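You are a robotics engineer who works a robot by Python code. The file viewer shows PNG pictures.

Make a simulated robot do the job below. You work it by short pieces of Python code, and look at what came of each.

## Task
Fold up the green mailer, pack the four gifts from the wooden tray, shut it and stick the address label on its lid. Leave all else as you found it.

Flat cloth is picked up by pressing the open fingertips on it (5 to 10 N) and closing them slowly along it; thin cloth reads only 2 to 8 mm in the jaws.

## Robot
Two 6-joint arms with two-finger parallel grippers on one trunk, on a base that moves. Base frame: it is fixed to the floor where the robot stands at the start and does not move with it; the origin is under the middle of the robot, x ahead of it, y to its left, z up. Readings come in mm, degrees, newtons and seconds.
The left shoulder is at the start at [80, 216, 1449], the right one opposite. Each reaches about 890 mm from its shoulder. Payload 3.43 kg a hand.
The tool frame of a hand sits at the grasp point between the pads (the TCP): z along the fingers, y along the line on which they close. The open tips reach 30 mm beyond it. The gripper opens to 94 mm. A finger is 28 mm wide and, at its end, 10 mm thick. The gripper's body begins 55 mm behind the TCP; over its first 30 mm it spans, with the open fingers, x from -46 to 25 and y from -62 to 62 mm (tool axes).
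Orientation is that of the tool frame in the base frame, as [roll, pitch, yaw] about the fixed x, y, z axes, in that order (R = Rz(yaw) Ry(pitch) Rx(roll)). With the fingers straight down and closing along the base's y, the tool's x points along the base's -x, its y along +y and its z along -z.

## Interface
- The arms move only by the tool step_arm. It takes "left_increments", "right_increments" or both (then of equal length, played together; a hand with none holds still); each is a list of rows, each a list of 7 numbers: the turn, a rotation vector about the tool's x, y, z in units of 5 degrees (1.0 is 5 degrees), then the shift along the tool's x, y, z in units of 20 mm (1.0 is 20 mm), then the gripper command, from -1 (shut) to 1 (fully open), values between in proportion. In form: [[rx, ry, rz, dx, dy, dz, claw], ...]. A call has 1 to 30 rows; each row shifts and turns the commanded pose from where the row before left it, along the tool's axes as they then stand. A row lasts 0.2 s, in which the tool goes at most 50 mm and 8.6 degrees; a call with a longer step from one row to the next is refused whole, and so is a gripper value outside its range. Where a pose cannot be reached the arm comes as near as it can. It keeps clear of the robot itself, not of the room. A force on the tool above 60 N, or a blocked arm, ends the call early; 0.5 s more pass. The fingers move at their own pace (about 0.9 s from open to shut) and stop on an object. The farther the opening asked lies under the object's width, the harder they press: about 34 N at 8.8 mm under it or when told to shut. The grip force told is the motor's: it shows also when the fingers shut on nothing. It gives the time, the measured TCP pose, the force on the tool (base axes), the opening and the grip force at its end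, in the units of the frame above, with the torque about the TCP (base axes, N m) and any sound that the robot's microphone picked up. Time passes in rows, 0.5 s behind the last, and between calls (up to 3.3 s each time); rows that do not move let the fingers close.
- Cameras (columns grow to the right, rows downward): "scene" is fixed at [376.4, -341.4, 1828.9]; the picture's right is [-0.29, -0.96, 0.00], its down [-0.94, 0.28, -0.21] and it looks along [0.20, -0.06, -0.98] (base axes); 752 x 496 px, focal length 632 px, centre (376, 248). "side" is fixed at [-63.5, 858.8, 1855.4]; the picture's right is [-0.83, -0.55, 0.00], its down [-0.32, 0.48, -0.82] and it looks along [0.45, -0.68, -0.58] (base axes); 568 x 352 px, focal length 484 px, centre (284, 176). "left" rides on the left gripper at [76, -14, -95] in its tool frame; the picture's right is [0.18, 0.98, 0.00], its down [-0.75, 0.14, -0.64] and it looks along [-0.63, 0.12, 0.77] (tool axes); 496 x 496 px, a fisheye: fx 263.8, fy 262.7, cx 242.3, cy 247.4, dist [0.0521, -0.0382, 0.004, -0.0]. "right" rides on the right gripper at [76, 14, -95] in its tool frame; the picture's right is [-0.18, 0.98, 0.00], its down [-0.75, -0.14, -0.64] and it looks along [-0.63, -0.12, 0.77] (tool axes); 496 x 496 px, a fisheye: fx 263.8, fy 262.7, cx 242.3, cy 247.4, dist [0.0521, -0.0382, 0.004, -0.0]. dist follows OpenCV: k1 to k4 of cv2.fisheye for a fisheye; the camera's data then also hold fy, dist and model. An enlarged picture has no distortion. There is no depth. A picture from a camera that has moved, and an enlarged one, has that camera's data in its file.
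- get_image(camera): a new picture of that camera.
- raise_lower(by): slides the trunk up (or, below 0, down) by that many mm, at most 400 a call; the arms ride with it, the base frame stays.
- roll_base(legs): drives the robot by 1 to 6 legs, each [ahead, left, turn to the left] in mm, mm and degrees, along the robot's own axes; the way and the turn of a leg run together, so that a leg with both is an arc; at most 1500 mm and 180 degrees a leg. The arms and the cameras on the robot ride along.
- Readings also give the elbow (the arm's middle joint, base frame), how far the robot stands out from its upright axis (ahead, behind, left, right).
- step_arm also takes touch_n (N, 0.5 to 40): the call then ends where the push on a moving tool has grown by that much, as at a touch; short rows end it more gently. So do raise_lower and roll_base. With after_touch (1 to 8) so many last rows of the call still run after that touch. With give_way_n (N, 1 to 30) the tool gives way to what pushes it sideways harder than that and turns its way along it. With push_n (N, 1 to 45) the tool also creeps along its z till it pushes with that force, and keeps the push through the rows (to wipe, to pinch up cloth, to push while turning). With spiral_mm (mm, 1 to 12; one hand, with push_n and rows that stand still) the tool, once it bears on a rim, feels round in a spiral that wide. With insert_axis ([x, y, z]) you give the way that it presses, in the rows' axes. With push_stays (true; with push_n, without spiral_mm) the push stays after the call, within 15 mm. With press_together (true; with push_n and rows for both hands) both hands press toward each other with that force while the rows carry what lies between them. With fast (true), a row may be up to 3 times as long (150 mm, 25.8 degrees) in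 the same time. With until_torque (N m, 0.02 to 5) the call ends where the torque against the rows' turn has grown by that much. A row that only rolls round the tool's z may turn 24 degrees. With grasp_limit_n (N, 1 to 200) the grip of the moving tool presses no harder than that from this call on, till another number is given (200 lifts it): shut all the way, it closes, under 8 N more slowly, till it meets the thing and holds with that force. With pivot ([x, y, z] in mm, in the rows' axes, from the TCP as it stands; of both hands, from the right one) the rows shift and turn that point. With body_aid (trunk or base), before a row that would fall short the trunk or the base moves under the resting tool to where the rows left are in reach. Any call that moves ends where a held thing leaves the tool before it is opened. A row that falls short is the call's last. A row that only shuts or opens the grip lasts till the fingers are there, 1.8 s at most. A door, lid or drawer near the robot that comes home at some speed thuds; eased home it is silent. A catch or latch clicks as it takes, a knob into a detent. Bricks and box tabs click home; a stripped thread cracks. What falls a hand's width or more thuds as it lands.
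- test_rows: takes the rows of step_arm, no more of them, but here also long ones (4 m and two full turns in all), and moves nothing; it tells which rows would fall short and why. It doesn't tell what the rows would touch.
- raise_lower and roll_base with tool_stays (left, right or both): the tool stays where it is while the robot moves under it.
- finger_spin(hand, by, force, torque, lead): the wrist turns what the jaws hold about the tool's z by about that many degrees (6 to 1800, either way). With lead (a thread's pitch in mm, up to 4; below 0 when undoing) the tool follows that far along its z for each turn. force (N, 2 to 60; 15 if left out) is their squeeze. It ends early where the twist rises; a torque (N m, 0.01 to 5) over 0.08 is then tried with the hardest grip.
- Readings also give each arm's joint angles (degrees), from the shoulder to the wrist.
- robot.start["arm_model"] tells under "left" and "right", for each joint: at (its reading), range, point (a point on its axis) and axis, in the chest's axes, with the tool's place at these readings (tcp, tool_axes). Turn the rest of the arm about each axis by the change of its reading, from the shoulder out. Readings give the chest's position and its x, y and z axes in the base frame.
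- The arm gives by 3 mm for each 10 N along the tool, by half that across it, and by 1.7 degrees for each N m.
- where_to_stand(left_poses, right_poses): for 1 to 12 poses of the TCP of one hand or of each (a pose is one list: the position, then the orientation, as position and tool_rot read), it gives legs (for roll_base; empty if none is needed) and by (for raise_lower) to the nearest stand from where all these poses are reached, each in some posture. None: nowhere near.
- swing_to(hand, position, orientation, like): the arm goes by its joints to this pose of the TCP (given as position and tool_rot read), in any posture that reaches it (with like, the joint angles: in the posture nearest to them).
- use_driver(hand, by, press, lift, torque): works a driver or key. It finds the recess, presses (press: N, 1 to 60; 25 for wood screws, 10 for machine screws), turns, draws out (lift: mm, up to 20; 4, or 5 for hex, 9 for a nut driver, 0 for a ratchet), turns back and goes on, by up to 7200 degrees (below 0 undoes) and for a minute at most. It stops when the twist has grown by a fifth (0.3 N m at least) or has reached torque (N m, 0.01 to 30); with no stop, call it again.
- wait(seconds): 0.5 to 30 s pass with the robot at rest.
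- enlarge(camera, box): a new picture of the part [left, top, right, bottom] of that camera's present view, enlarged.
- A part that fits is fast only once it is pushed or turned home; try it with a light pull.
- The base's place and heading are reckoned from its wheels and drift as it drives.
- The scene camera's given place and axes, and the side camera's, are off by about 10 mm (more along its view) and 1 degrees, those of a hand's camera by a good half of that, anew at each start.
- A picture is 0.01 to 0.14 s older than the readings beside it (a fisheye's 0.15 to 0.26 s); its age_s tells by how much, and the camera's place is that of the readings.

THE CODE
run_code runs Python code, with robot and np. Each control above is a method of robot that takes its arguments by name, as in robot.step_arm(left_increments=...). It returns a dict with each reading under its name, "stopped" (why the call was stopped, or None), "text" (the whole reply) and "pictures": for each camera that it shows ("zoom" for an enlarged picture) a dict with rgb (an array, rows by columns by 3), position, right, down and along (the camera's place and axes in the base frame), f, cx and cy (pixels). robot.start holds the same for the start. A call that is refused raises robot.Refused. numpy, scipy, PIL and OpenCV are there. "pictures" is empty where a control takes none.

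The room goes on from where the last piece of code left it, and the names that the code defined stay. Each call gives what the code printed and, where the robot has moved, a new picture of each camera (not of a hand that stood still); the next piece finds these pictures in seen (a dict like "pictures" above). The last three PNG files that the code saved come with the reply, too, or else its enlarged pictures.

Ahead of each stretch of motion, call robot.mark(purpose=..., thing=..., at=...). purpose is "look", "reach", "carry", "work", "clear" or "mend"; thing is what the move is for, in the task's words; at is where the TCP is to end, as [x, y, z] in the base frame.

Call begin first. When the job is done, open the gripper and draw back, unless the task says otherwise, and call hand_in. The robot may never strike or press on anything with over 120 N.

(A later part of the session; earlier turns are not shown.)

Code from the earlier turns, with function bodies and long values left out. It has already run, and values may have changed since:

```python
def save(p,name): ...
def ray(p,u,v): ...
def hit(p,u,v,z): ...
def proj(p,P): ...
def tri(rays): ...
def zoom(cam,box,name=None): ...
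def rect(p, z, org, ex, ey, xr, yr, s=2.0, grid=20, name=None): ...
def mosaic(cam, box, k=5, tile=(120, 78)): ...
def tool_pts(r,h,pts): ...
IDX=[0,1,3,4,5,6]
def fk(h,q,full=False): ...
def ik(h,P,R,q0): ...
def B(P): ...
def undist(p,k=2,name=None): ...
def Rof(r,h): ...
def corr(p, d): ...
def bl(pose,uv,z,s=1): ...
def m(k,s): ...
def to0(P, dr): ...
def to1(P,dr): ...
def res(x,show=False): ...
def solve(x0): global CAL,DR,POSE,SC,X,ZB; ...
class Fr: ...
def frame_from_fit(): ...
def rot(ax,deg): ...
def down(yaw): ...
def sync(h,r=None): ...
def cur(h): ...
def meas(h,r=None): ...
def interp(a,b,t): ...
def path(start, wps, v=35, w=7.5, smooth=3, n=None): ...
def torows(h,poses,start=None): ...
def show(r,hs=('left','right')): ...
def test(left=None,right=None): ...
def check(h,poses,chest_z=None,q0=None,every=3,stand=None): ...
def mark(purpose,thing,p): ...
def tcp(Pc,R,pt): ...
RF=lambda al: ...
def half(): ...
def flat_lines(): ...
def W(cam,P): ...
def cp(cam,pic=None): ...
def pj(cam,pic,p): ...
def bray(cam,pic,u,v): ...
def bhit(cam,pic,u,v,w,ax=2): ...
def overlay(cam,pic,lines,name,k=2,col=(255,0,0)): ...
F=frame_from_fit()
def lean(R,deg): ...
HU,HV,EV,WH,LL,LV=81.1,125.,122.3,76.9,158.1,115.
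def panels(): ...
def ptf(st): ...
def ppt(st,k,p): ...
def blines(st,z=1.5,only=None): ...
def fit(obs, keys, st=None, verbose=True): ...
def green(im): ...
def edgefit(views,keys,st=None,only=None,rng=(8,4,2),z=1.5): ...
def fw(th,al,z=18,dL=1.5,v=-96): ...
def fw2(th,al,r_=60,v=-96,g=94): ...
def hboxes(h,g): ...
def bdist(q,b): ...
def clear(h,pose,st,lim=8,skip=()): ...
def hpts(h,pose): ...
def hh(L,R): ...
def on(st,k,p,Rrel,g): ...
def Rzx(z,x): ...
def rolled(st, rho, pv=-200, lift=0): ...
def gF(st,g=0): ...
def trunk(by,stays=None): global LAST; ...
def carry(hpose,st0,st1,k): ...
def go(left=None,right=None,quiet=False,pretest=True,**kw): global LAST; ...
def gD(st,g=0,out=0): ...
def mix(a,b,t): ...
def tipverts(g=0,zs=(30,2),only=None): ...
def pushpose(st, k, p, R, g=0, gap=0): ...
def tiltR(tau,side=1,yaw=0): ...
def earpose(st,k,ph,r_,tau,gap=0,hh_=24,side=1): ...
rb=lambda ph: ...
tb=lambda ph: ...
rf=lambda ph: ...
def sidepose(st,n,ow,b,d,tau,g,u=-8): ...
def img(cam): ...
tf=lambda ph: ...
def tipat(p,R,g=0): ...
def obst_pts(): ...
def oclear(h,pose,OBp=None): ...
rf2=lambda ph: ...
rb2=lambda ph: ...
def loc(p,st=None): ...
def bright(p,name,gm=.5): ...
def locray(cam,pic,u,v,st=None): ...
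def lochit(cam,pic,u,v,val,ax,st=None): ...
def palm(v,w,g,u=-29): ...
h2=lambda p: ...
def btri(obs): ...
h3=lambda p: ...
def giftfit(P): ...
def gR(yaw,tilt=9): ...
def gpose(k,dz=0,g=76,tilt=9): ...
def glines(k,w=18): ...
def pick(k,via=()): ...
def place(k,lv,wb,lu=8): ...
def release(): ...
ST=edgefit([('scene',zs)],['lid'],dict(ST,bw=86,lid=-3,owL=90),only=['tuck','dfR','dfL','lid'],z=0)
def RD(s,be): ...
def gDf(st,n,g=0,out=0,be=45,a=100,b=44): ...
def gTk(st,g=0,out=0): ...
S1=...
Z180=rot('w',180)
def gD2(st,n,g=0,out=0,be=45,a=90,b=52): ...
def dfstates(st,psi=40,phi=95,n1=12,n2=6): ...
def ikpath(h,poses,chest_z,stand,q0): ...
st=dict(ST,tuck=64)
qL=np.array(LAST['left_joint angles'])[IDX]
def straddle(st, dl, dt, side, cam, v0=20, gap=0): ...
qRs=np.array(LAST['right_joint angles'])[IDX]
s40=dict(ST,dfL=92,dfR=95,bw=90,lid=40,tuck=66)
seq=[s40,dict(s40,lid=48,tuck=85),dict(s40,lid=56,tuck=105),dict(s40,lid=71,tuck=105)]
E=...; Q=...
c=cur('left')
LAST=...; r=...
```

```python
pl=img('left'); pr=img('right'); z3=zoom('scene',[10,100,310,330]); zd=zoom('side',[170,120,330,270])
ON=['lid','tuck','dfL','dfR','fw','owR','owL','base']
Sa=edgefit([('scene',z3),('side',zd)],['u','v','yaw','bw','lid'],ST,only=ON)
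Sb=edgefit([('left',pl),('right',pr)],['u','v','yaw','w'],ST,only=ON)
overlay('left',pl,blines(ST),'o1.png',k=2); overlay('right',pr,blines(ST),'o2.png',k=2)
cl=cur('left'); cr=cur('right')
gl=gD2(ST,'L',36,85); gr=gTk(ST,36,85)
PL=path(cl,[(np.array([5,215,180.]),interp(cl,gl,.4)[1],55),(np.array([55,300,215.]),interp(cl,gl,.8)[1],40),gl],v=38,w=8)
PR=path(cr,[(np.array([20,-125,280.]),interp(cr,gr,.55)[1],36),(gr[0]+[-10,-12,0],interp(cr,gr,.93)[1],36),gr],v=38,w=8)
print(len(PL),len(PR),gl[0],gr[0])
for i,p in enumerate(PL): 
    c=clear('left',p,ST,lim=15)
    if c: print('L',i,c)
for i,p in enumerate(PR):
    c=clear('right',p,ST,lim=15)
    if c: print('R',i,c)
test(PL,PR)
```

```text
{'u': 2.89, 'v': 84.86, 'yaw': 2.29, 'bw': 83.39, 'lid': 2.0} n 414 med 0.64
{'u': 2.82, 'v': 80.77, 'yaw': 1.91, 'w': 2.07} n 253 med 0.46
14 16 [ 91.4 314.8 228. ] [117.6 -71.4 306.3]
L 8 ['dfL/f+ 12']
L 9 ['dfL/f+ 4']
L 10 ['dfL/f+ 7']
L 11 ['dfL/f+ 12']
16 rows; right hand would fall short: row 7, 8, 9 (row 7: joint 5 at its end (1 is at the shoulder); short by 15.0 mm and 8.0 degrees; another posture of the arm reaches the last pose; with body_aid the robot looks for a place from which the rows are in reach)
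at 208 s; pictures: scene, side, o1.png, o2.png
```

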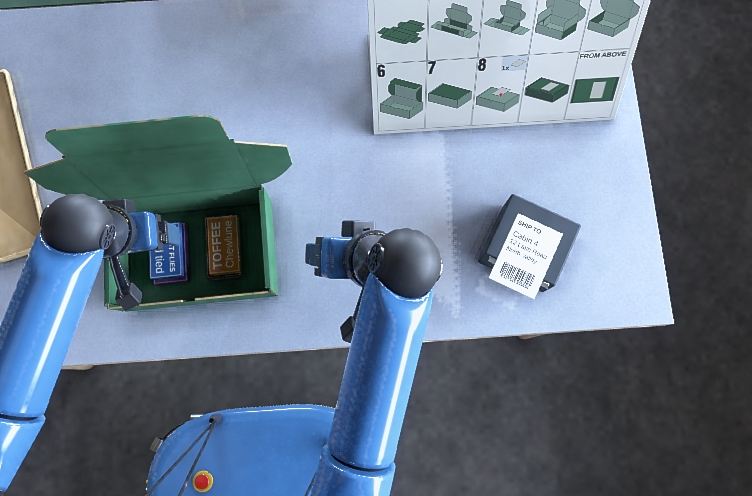

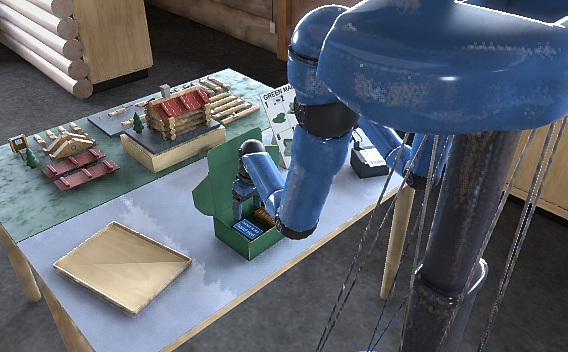

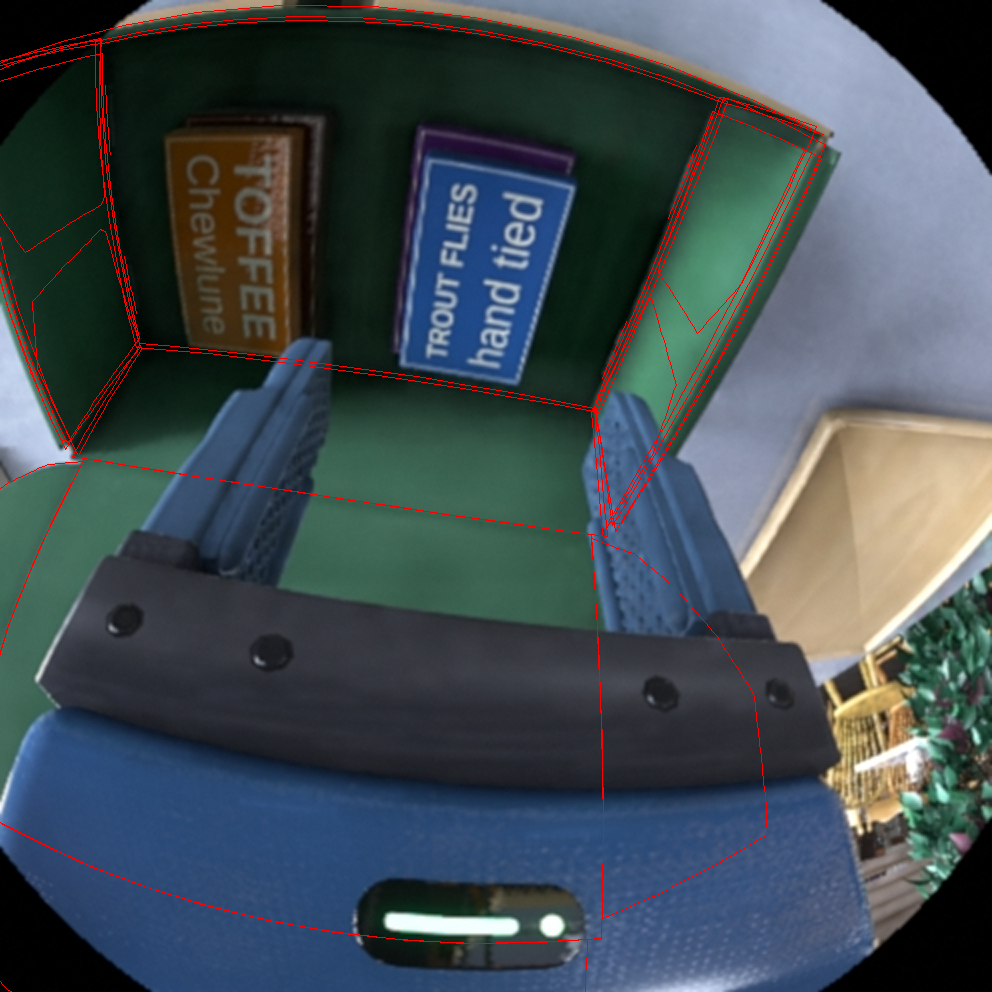

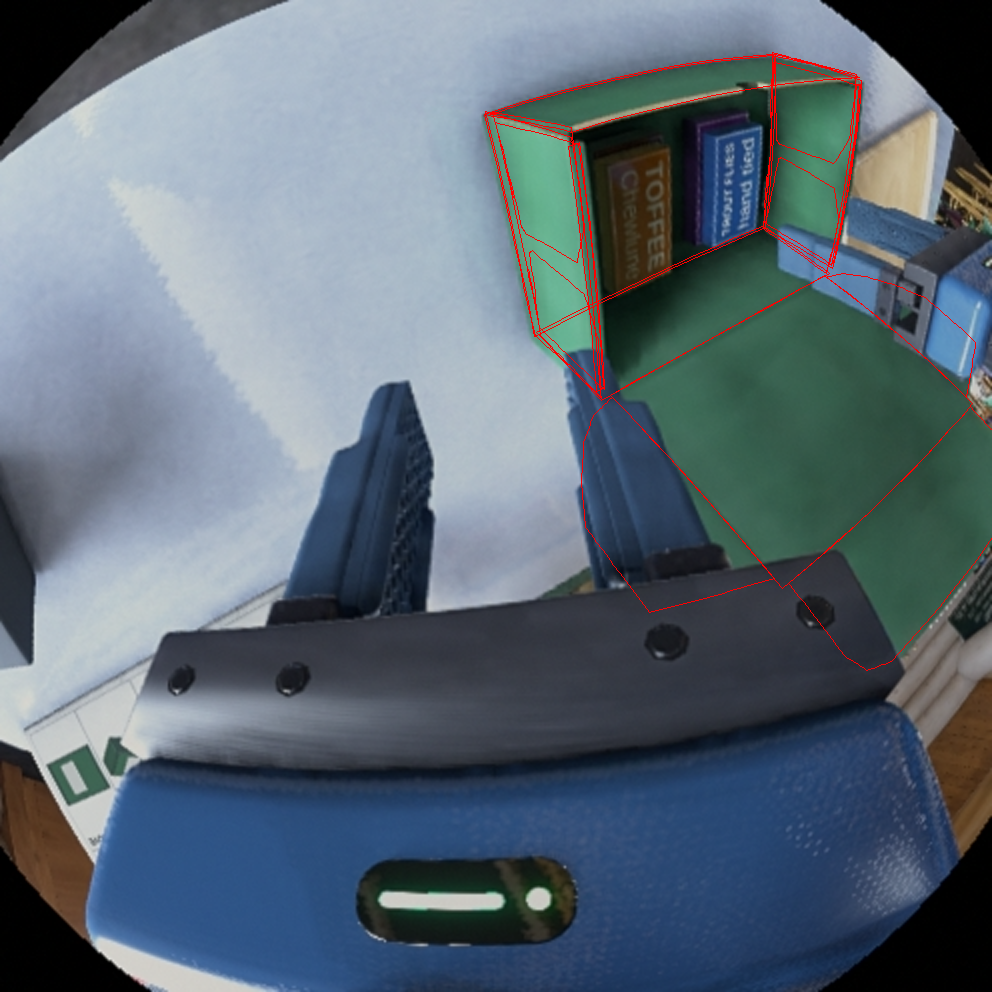

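```python
ST.update(v=83.2,u=2.8,yaw=2.1,bw=83.6,lid=1.8)
gl=gD2(ST,'L',36,85); gr=gTk(ST,36,85)
PL=path(cl,[(np.array([0,220,180.]),interp(cl,gl,.4)[1],55),(np.array([45,312,222.]),interp(cl,gl,.8)[1],40),gl],v=38,w=8)
Rm=Rzx([0.12,.85,-.45],[-.75,.3,.55])
PR=path(cr,[(np.array([-10,-125,255.]),Rm,36),(gr[0]+[-25,-12,-6],interp((0,Rm,0),gr,.8)[1],36),gr],v=38,w=8)
print(len(PL),len(PR))
bad=[(h,i,clear(h,p,ST,lim=10)) for h,P in(('left',PL),('right',PR)) for i,p in enumerate(P) if clear(h,p,ST,lim=10)]
print(bad); test(PL,PR)
if not bad:
    mark('reach','mailer tuck flap and dust flap',gr[0]); r=go(PL,PR)
```

```text
14 17
[]
17 rows; every row is in reach
left P [ 90.8 312.4 228.3] err [-0.5 -1.2  0.4] ang 0.1 F [ 0.3 -0.4  0.7] T [ 1. -2.  2.] open 36.7 0.1 q [  17   32   59   44 -103  -94]
right P [120.1 -72.2 307.1] err [2.6 0.4 0.8] ang 0.3 F [-0.3 -0.4  0.2] T [ 2. -1.  2.] open 36.5 0.1 q [  13   41   45   68 -105   85]
  t 212.1 chest z 1487.0 stopped: None ["left joints allow a turn about the tool's z of: [70.0, -260.0]", "right joints allow a turn about the tool's z of: [80.0, -250.0]"]
at 212 s; pictures: scene, right, left, side
```

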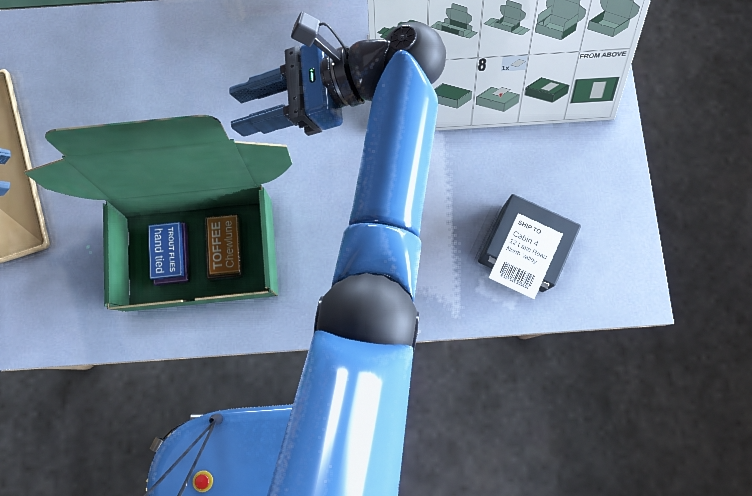

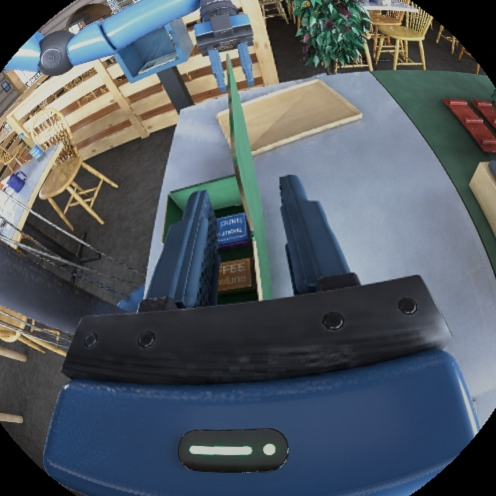

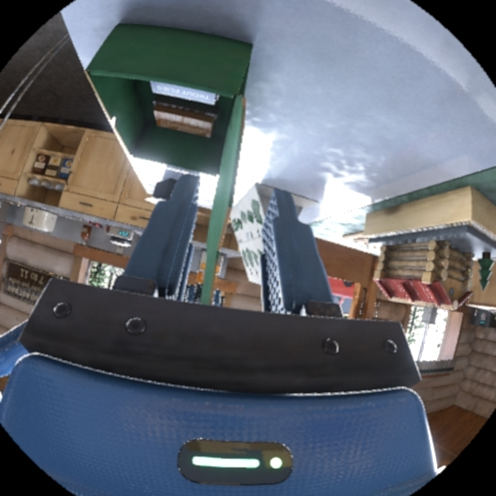

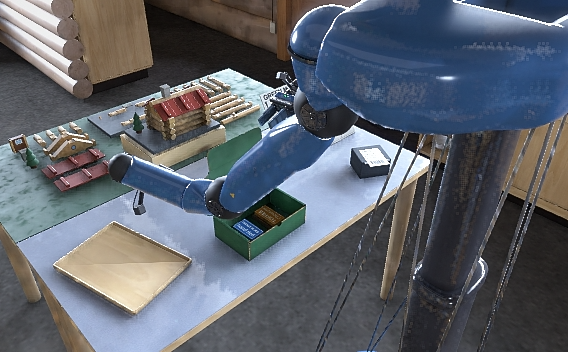

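```python
pl=img('left'); pr=img('right'); z3=zoom('scene',[10,100,310,330])
zl=zoom('left',[70,10,320,310]); zr=zoom('right',[150,30,330,310])
overlay('left',zl,blines(ST,z=0,only=['lid','tuck','dfL','dfR','bw','owL','fw']),'o1.png',k=2); overlay('right',zr,blines(ST,z=0,only=['lid','tuck','dfL','dfR','bw']),'o2.png',k=2)
Sc=edgefit([('left',pl),('right',pr),('scene',z3)],['u','v','yaw','bw','lid','tuck','dfL','dfR'],ST,only=ON,z=0,rng=(4,2))
```

```text
{'u': 3.6, 'v': 85.02, 'yaw': 2.11, 'bw': 85.6, 'lid': -0.26, 'tuck': -0.1, 'dfL': 2.55, 'dfR': 2.83} n 529 med 0.44
at 212 s; pictures: o1.png, o2.png
```

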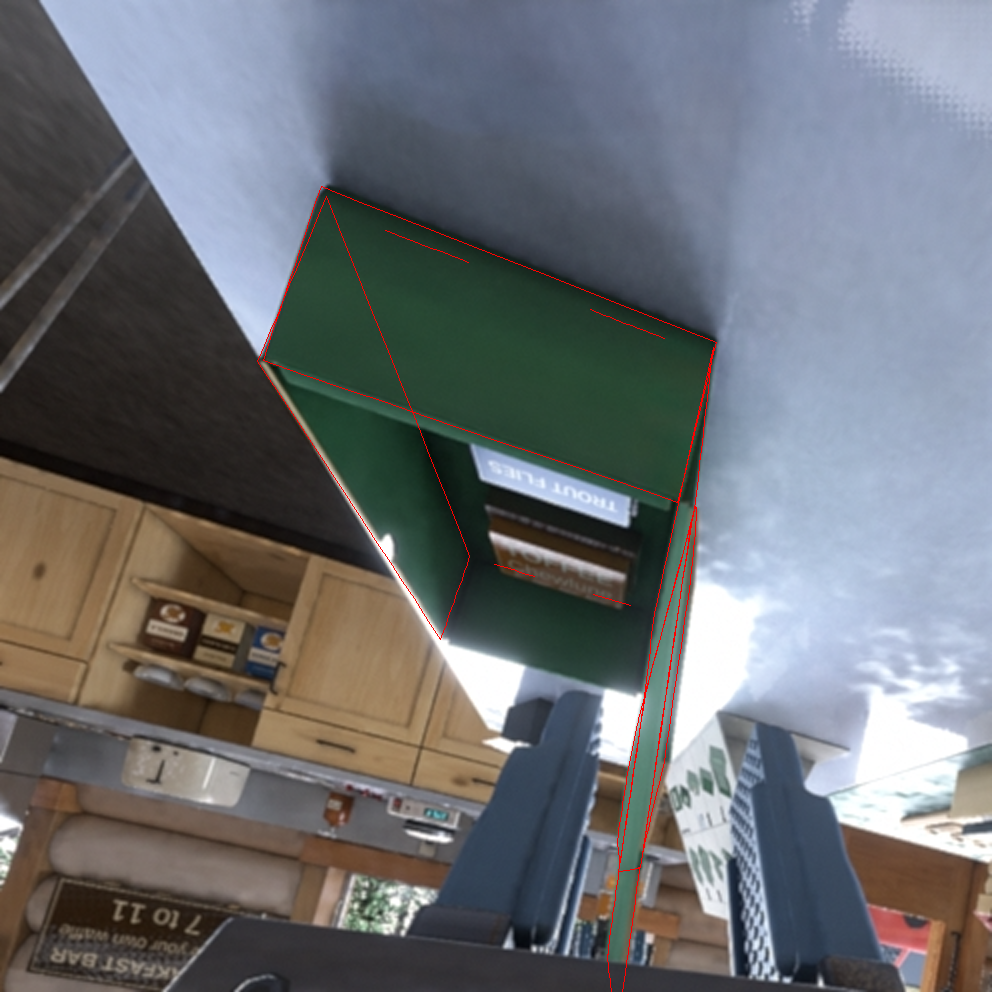

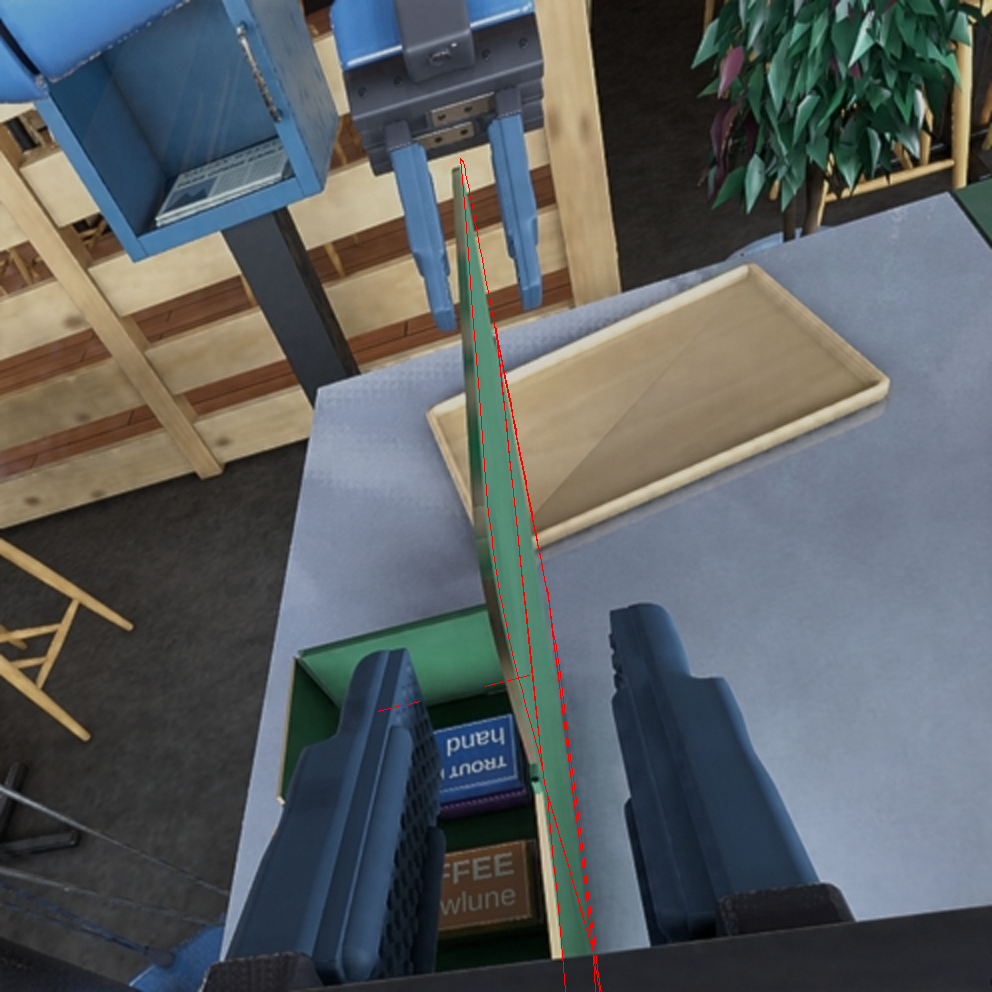

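```python
ST.update(u=3.0,v=84.3,yaw=2.1,bw=85.2,lid=0.4,tuck=0,dfL=2.5,dfR=2.8)
sync('left');sync('right')
gl=gD2(ST,'L',26,0); gr=gTk(ST,26,0)
PL=path(cur('left'),[gD2(ST,'L',30,55),gl],v=24,smooth=2); PR=path(cur('right'),[gTk(ST,30,55),gr],v=24,smooth=2)
PL=[(p[0],p[1],28) for p in PL]; PR=[(p[0],p[1],28) for p in PR]
PL+=[(gl[0],gl[1],0)]*2; PR+=[(gr[0],gr[1],0)]*2
mark('reach','mailer tuck flap and dust flap',gr[0]); r=go(PL,PR)
if not r.get('short') and 3<r['right_opening']<9 and 3<r['left_opening']<9:
    ts=[4,11]+list(np.arange(19,92,8))+[97,101]
    PR=[gTk(dict(ST,tuck=t),0) for t in ts]
    mark('work','mailer tuck flap',PR[-1][0]); r=go(None,PR)
```

```text
left P [ 89.5 256.5 169.5] err [0.5 2.  1.5] ang 0.5 F [-0.3 -0.1  0.1] T [-5. 10. -9.] open 6.3 34.3 q [ 11  32  50  44 -92 -97]
right P [107.9   7.3 275.6] err [-0.9 -0.8 -2. ] ang 0.2 F [-0.8 -0.2  0. ] T [ 3. -1. -4.] open 6.3 33.8 q [  5  36  49  69 -96  86]
  t 214.6 chest z 1487.0 stopped: None ["left joints allow a turn about the tool's z of: [70.0, -270.0]", "right joints allow a turn about the tool's z of: [80.0, -250.0]"]
left P [ 89.7 256.6 169.6] err [0.7 2.1 1.6] ang 0.6 F [ 1.  -1.5  2.2] T [  3. -20.  -2.] open 6.3 34.1 q [ 11  31  51  44 -92 -98]
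right P [ 63.9   7.  230.8] err [ 0.1  0.6 -0.1] ang 0.5 F [-0.2  2.3 -0.5] T [ 5. 24. -1.] open 6.3 34.0 q [  7  17  56  95 -80 -23]
  t 217.9 chest z 1487.0 stopped: None ["right joints allow a turn about the tool's z of: [190.0, -140.0]"]
at 218 s; pictures: scene, right, left, side
```

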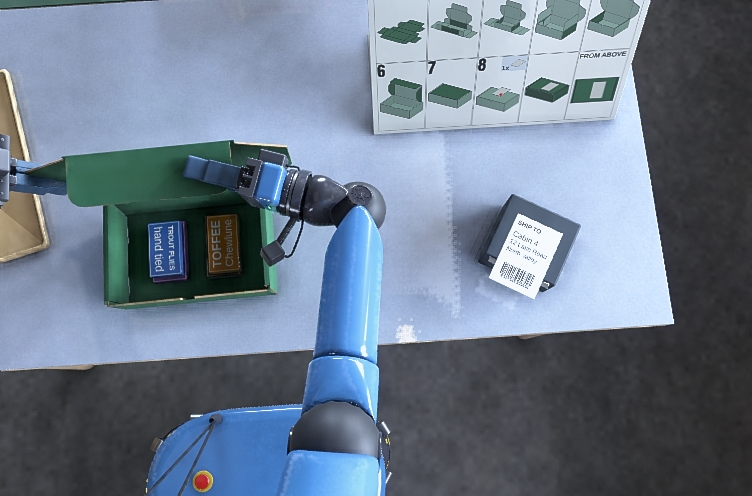

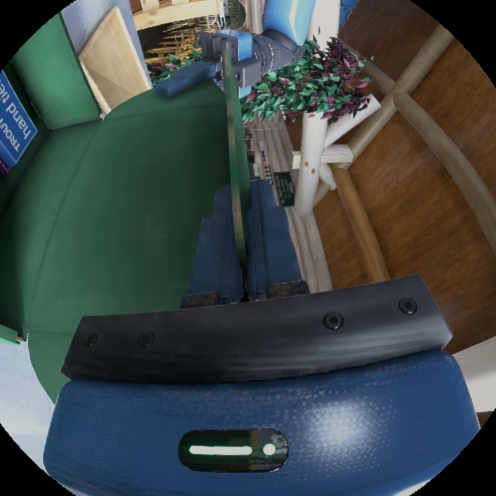

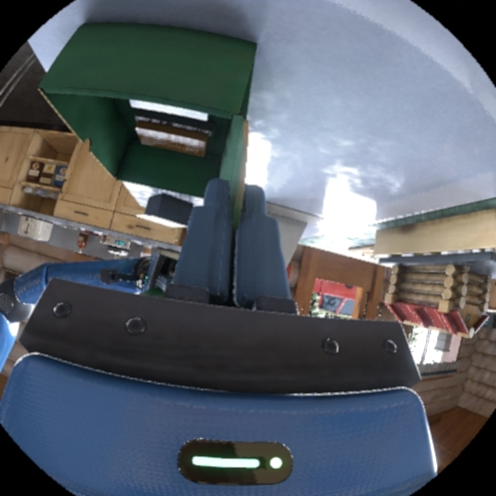

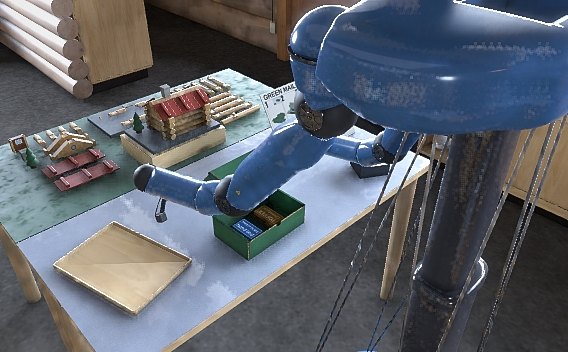

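```python
pl=img('left'); pr=img('right'); z3=zoom('scene',[10,100,310,330]); zd=zoom('side',[170,120,330,270])
Sc=edgefit([('left',pl),('side',zd),('scene',z3)],['u','v','yaw','bw','lid'],dict(ST,tuck=101),only=ON,z=0,rng=(6,3,2))
a=gTk(dict(ST,tuck=90),22); b=gTk(dict(ST,tuck=78),44); c=gTk(dict(ST,tuck=78),44,80)
gr=gD2(ST,'R',36,85)
PR=[gTk(dict(ST,tuck=96),14),a,gTk(dict(ST,tuck=83),36),b]+path(b,[c+(28,),(np.array([52,-140,238.]),interp(c,gr,.6)[1],36),gr],v=36,w=8,smooth=2)
s65=dict(ST,tuck=65)
print(len(PR),[(i,clear('right',p,s65,lim=8)) for i,p in enumerate(PR) if i>2 and clear('right',p,s65,lim=8)]); test(None,PR)
```

```text
{'u': 6.87, 'v': 85.79, 'yaw': 1.87, 'bw': 87.65, 'lid': -2.02} n 550 med 0.43
23 [(3, ['tuck/F+ 5']), (4, ['tuck/f+ 7', 'tuck/F+ 5']), (5, ['tuck/f+ 6'])]
23 rows; every row is in reach
at 218 s; pictures: scene, side, 411_zoom.png, 412_zoom.png
```

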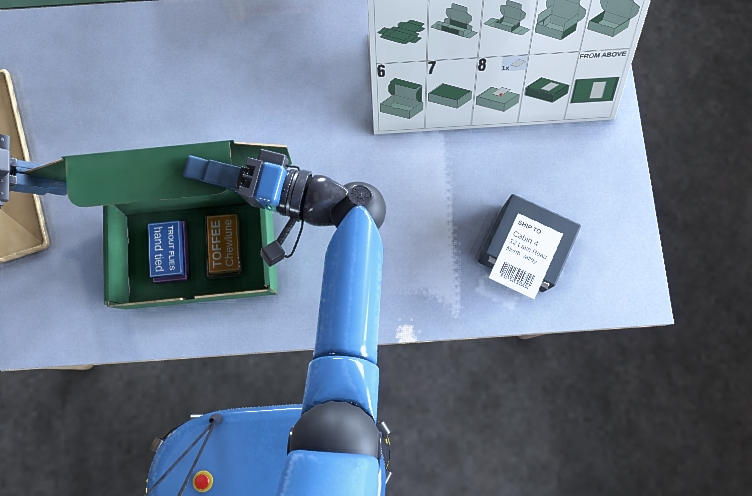

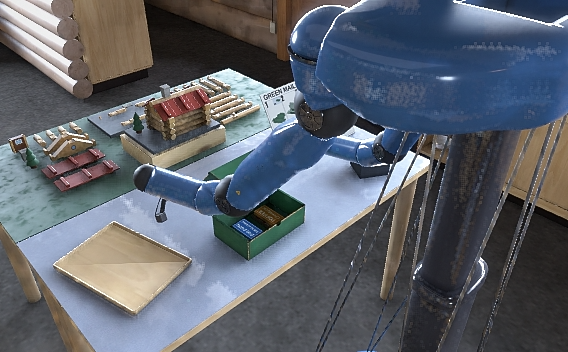

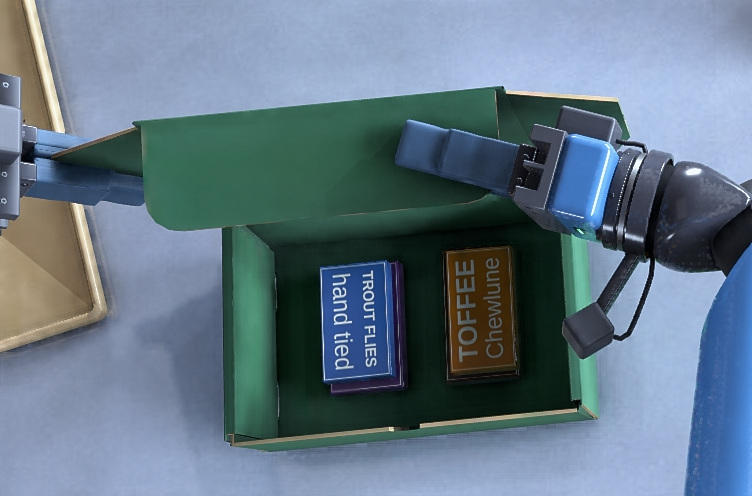

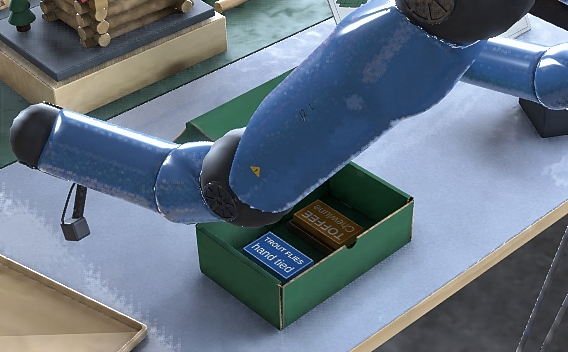

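```python
mark('reach','mailer right dust flap',gr[0]); r=go(None,PR)
pl=img('left'); pr=img('right'); z3=zoom('scene',[10,100,310,330]); zd=zoom('side',[170,120,330,270])
Sc=edgefit([('left',pl),('right',pr),('side',zd),('scene',z3)],['u','v','yaw','bw','lid','tuck','dfL','dfR'],dict(Sc,tuck=66),only=ON,z=0,rng=(8,4,2))
overlay('right',pr,blines(Sc,z=0,only=['lid','tuck','dfL','dfR','bw','owR','fw']),'o1.png',k=2); overlay('scene',z3,blines(Sc,z=0,only=['lid','tuck','dfL','dfR','bw','owR','owL','fw']),'o2.png',k=1)
```

```text
left P [ 89.5 257.  169.5] err [0.5 2.5 1.5] ang 0.4 F [ 0.2 -0.2 -0.2] T [0. 0. 1.] open 6.3 34.1 q [ 11  31  51  44 -92 -97]
right P [ 104.5 -139.3  226.2] err [-0.3 -0.2 -2. ] ang 0.2 F [-0.  -0.4  0.3] T [0. 0. 2.] open 36.9 0.1 q [  16   37   51   43 -102  -99]
  t 222.9 chest z 1487.0 stopped: None ["right joints allow a turn about the tool's z of: [270.0, -70.0]"]
{'u': 6.53, 'v': 85.19, 'yaw': 2.24, 'bw': 86.37, 'lid': -0.85, 'tuck': 65.36, 'dfL': -0.34, 'dfR': -1.42} n 751 med 0.5
at 223 s; pictures: scene, right, side, o1.png, o2.png
```

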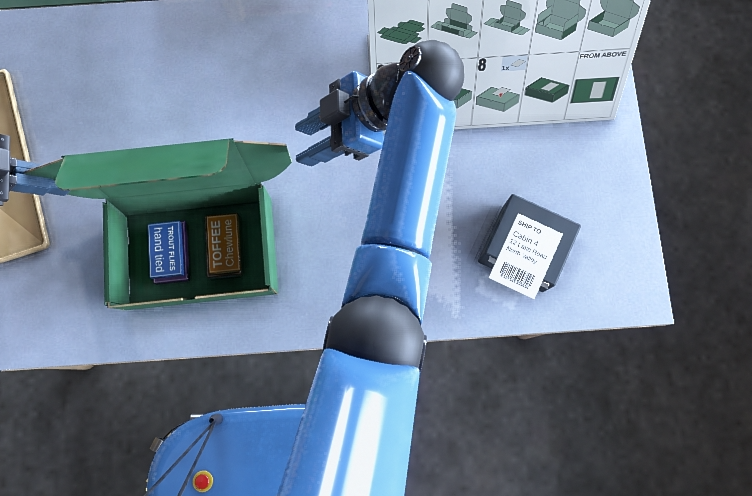

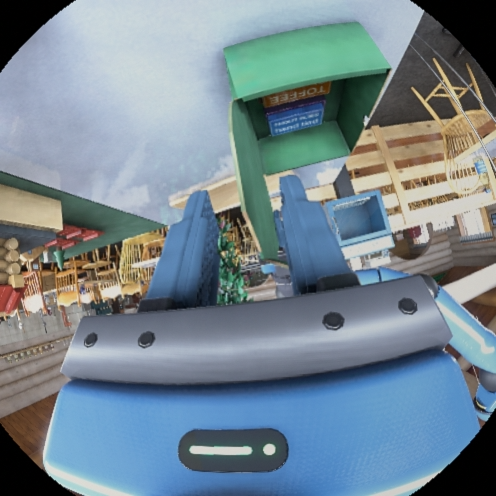

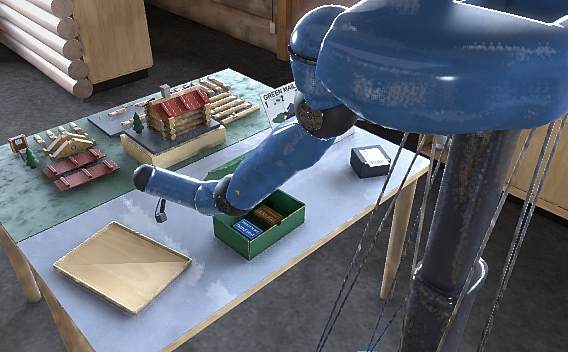

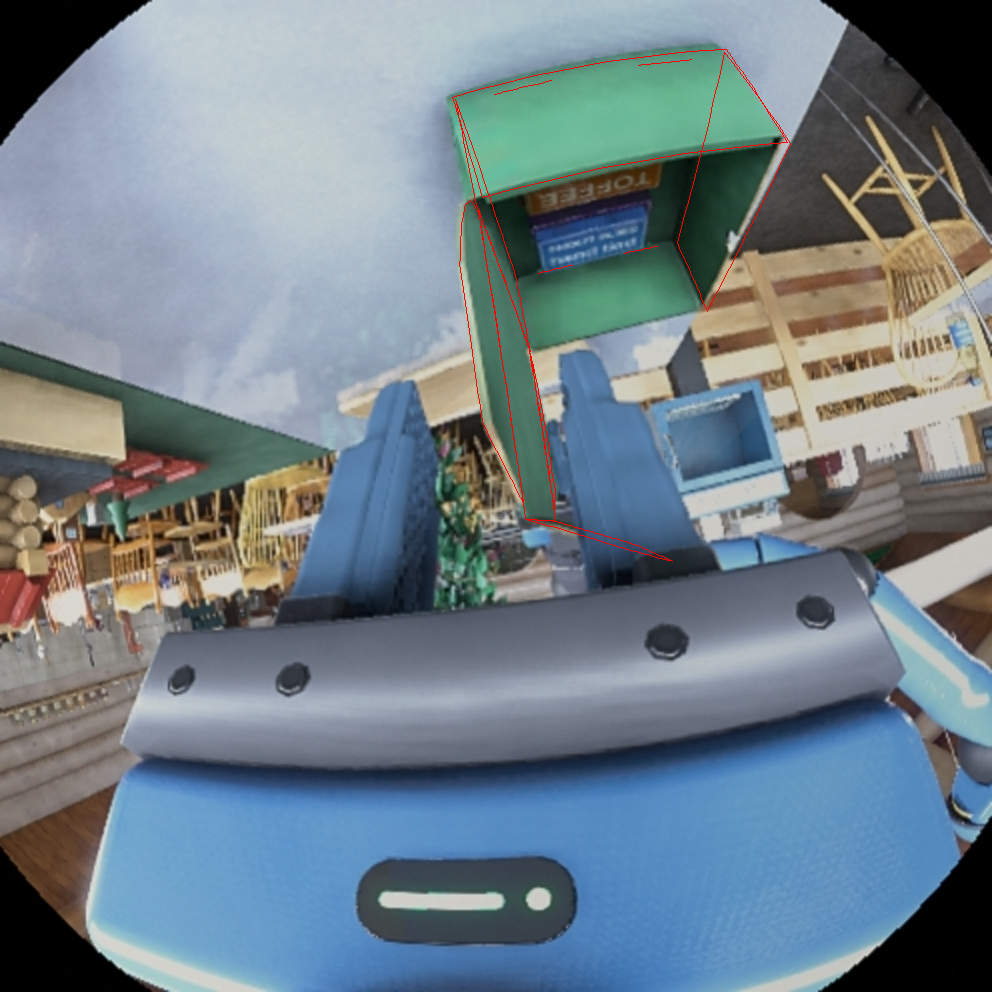

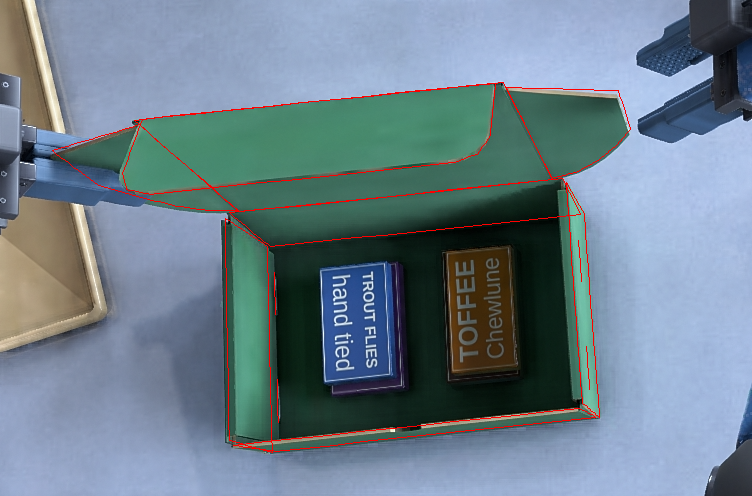

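```python
ST.update(u=6.5,v=85.0,yaw=2.2,bw=86.8,lid=-1.2,tuck=65.4,dfL=2.5,dfR=1.0)
gr=gD2(ST,'R',28,0)
PR=[(p[0],p[1],28) for p in path(cur('right'),[gD2(ST,'R',30,55),gr],v=24,smooth=2)]+[(gr[0],gr[1],0)]*2
mark('reach','mailer right dust flap',gr[0]); r=go(None,PR)
if not r.get('short') and 3<r['right_opening']<9:
    L0=cur('left'); R0=cur('right'); S0=dict(ST); S1=dict(ST,dfL=96,dfR=96)
    ts=np.array([3,9]+list(np.arange(16,88,7.5))+[89,93,95])/95
    PL=[carry(L0,S0,mix(S0,S1,t),'dfL') for t in ts]; PR=[carry(R0,S0,mix(S0,S1,t),'dfR') for t in ts]
    print(clear('left',(PL[-1][0],PL[-1][1],7),S1,skip=[('dfL','fF')]),clear('right',(PR[-1][0],PR[-1][1],7),S1,skip=[('dfR','fF')]),hh(PL[-1],PR[-1]))
    mark('work','mailer dust flaps',PR[-1][0]); r=go(PL,PR); ST=dict(S1)
```

```text
left P [ 89.4 257.  169.5] err [0.4 2.5 1.5] ang 0.3 F [ 0.7  0.3 -0.6] T [4. 4. 2.] open 6.3 34.0 q [ 11  31  51  44 -92 -97]
right P [103.1 -77.8 168.3] err [-1.1  0.6  0.2] ang 0.3 F [-0.6  0.1  1.2] T [-1.  3.  7.] open 6.5 33.5 q [   9   39   36   43  -90 -105]
  t 225.1 chest z 1487.0 stopped: None ["right joints allow a turn about the tool's z of: [270.0, -60.0]"]
[] [] 96
left P [ 42.9 196.  175. ] err [-0.9  0.9  3.3] ang 0.4 F [-3.1 -1.8  4.4] T [  7.  12. -14.] open 6.3 34.6 q [-20   1  96 -20 -61  31]
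right P [ 50.9 -23.2 172.5] err [-0.5 -0.3  0.5] ang 0.4 F [ 0.6  0.3 -2. ] T [-17.  -2.   8.] open 6.5 33.9 q [-19   2  95 -17 -60  26]
  t 228.5 chest z 1485.9 stopped: None ["left joints allow a turn about the tool's z of: [200.0, -140.0]", "right joints allow a turn about the tool's z of: [140.0, -190.0]"]
at 229 s; pictures: scene, right, left, side
```

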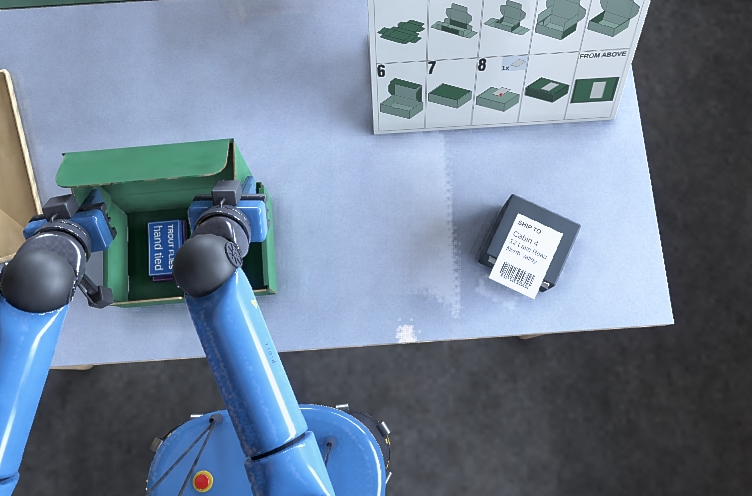

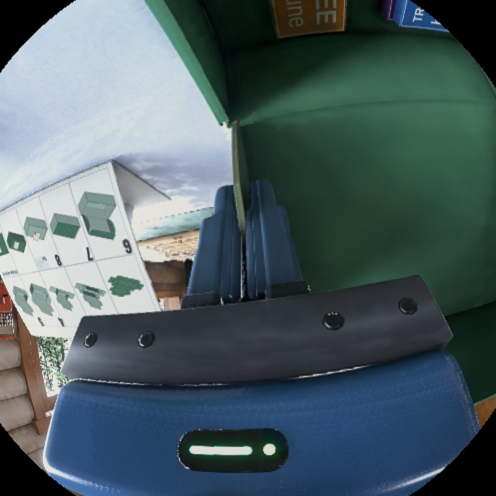

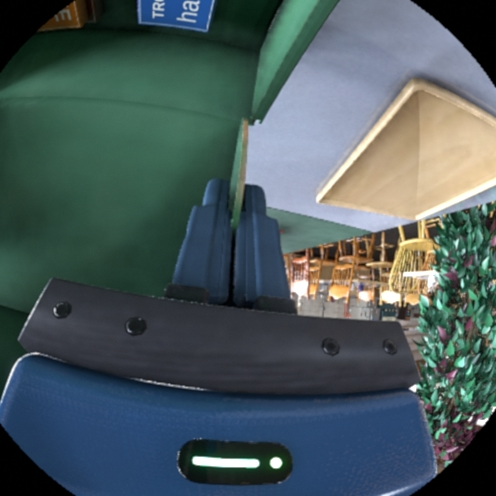

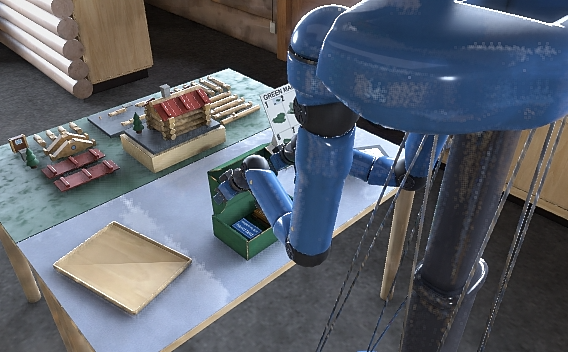

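```python
pl=img('left'); pr=img('right'); z3=zoom('scene',[10,100,310,330]); zd=zoom('side',[170,120,330,270])
Sc=edgefit([('left',pl),('right',pr),('side',zd),('scene',z3)],['u','v','yaw','bw','lid'],ST,only=ON,z=0,rng=(5,3,2))
S0=dict(ST,**{k:Sc[k] for k in('u','v','yaw','bw','lid')}); S1=dict(S0,bw=90,lid=41)
L0=cur('left'); R0=cur('right')
ts=np.array([1.5,5,9.5,14,18.5,23,27,31,34.5,37.5,40,41])/41
PL=[carry((L0[0]+[0,0,1.3*min(1,3*t)],L0[1],0),S0,mix(S0,S1,t),'dfL') for t in ts]; PR=[carry(R0,S0,mix(S0,S1,t),'dfR') for t in ts]
cl_=clear('left',(PL[-1][0]+[0,0,1.5],PL[-1][1],7),S1,skip=[('dfL','fF')]);cr_=clear('right',(PR[-1][0],PR[-1][1],7),S1,skip=[('dfR','fF')]); print(cl_,cr_,hh(PL[-1],PR[-1]))
test(PL,PR)
```

```text
{'u': 9.07, 'v': 86.94, 'yaw': 1.7, 'bw': 86.39, 'lid': -0.82} n 473 med 0.53
[] ['owR/body 8', 'spR/body 8'] 96
12 rows; every row is in reach
at 229 s; pictures: scene, side, 429_zoom.png, 430_zoom.png
```

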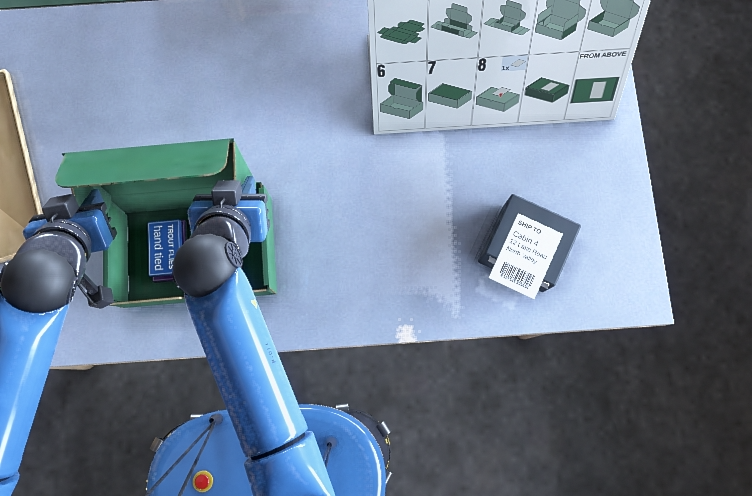

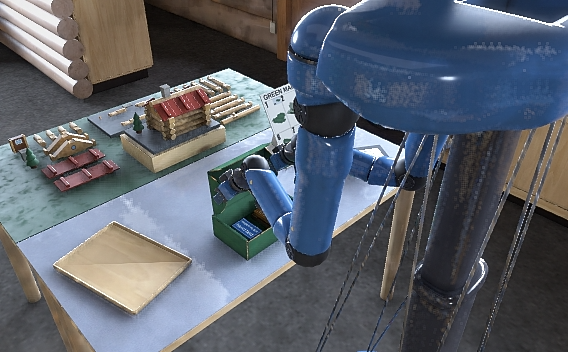

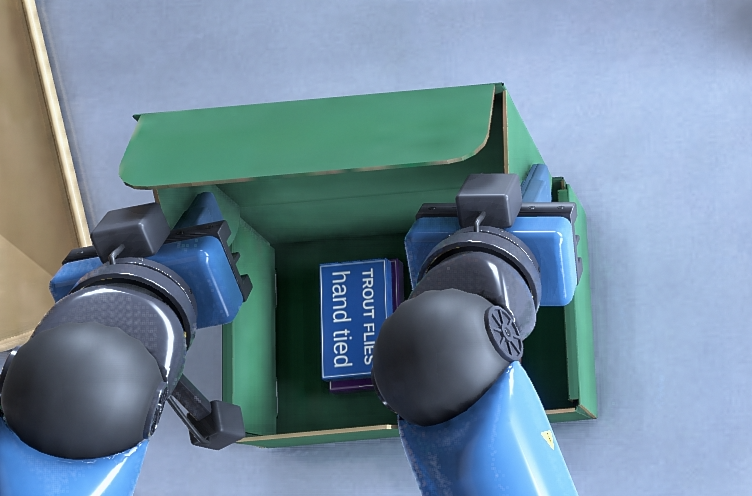

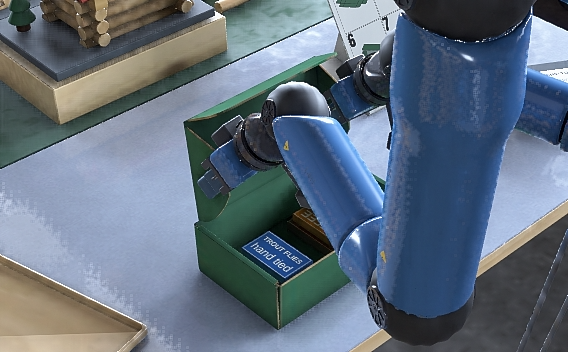

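```python
mark('work','mailer lid',PR[-1][0]); r=go(PL,PR); ST=dict(S1)
pl=img('left'); pr=img('right'); z3=zoom('scene',[10,100,310,330],'z1.png'); zd=zoom('side',[170,120,330,270],'z2.png')
```

```text
left P [-14.2 193.6 112.1] err [0.  0.3 1.4] ang 0.5 F [-0.1  3.3  9.3] T [-14.   3.  -5.] open 6.3 34.3 q [ -31   -6   65 -121  -44  137]
right P [ -7.5 -24.1 113.3] err [-1.3  0.5  2.5] ang 0.2 F [-0.5 -1.1 -2.9] T [-17. -49. -14.] open 6.5 34.3 q [ -28   -6   65 -128  -39  141]
  t 231.6 chest z 1487.2 stopped: None ["left joints allow a turn about the tool's z of: [310.0, -30.0]", "right joints allow a turn about the tool's z of: [30.0, -310.0]"]
at 232 s; pictures: scene, right, left, side, z1.png, z2.png
```

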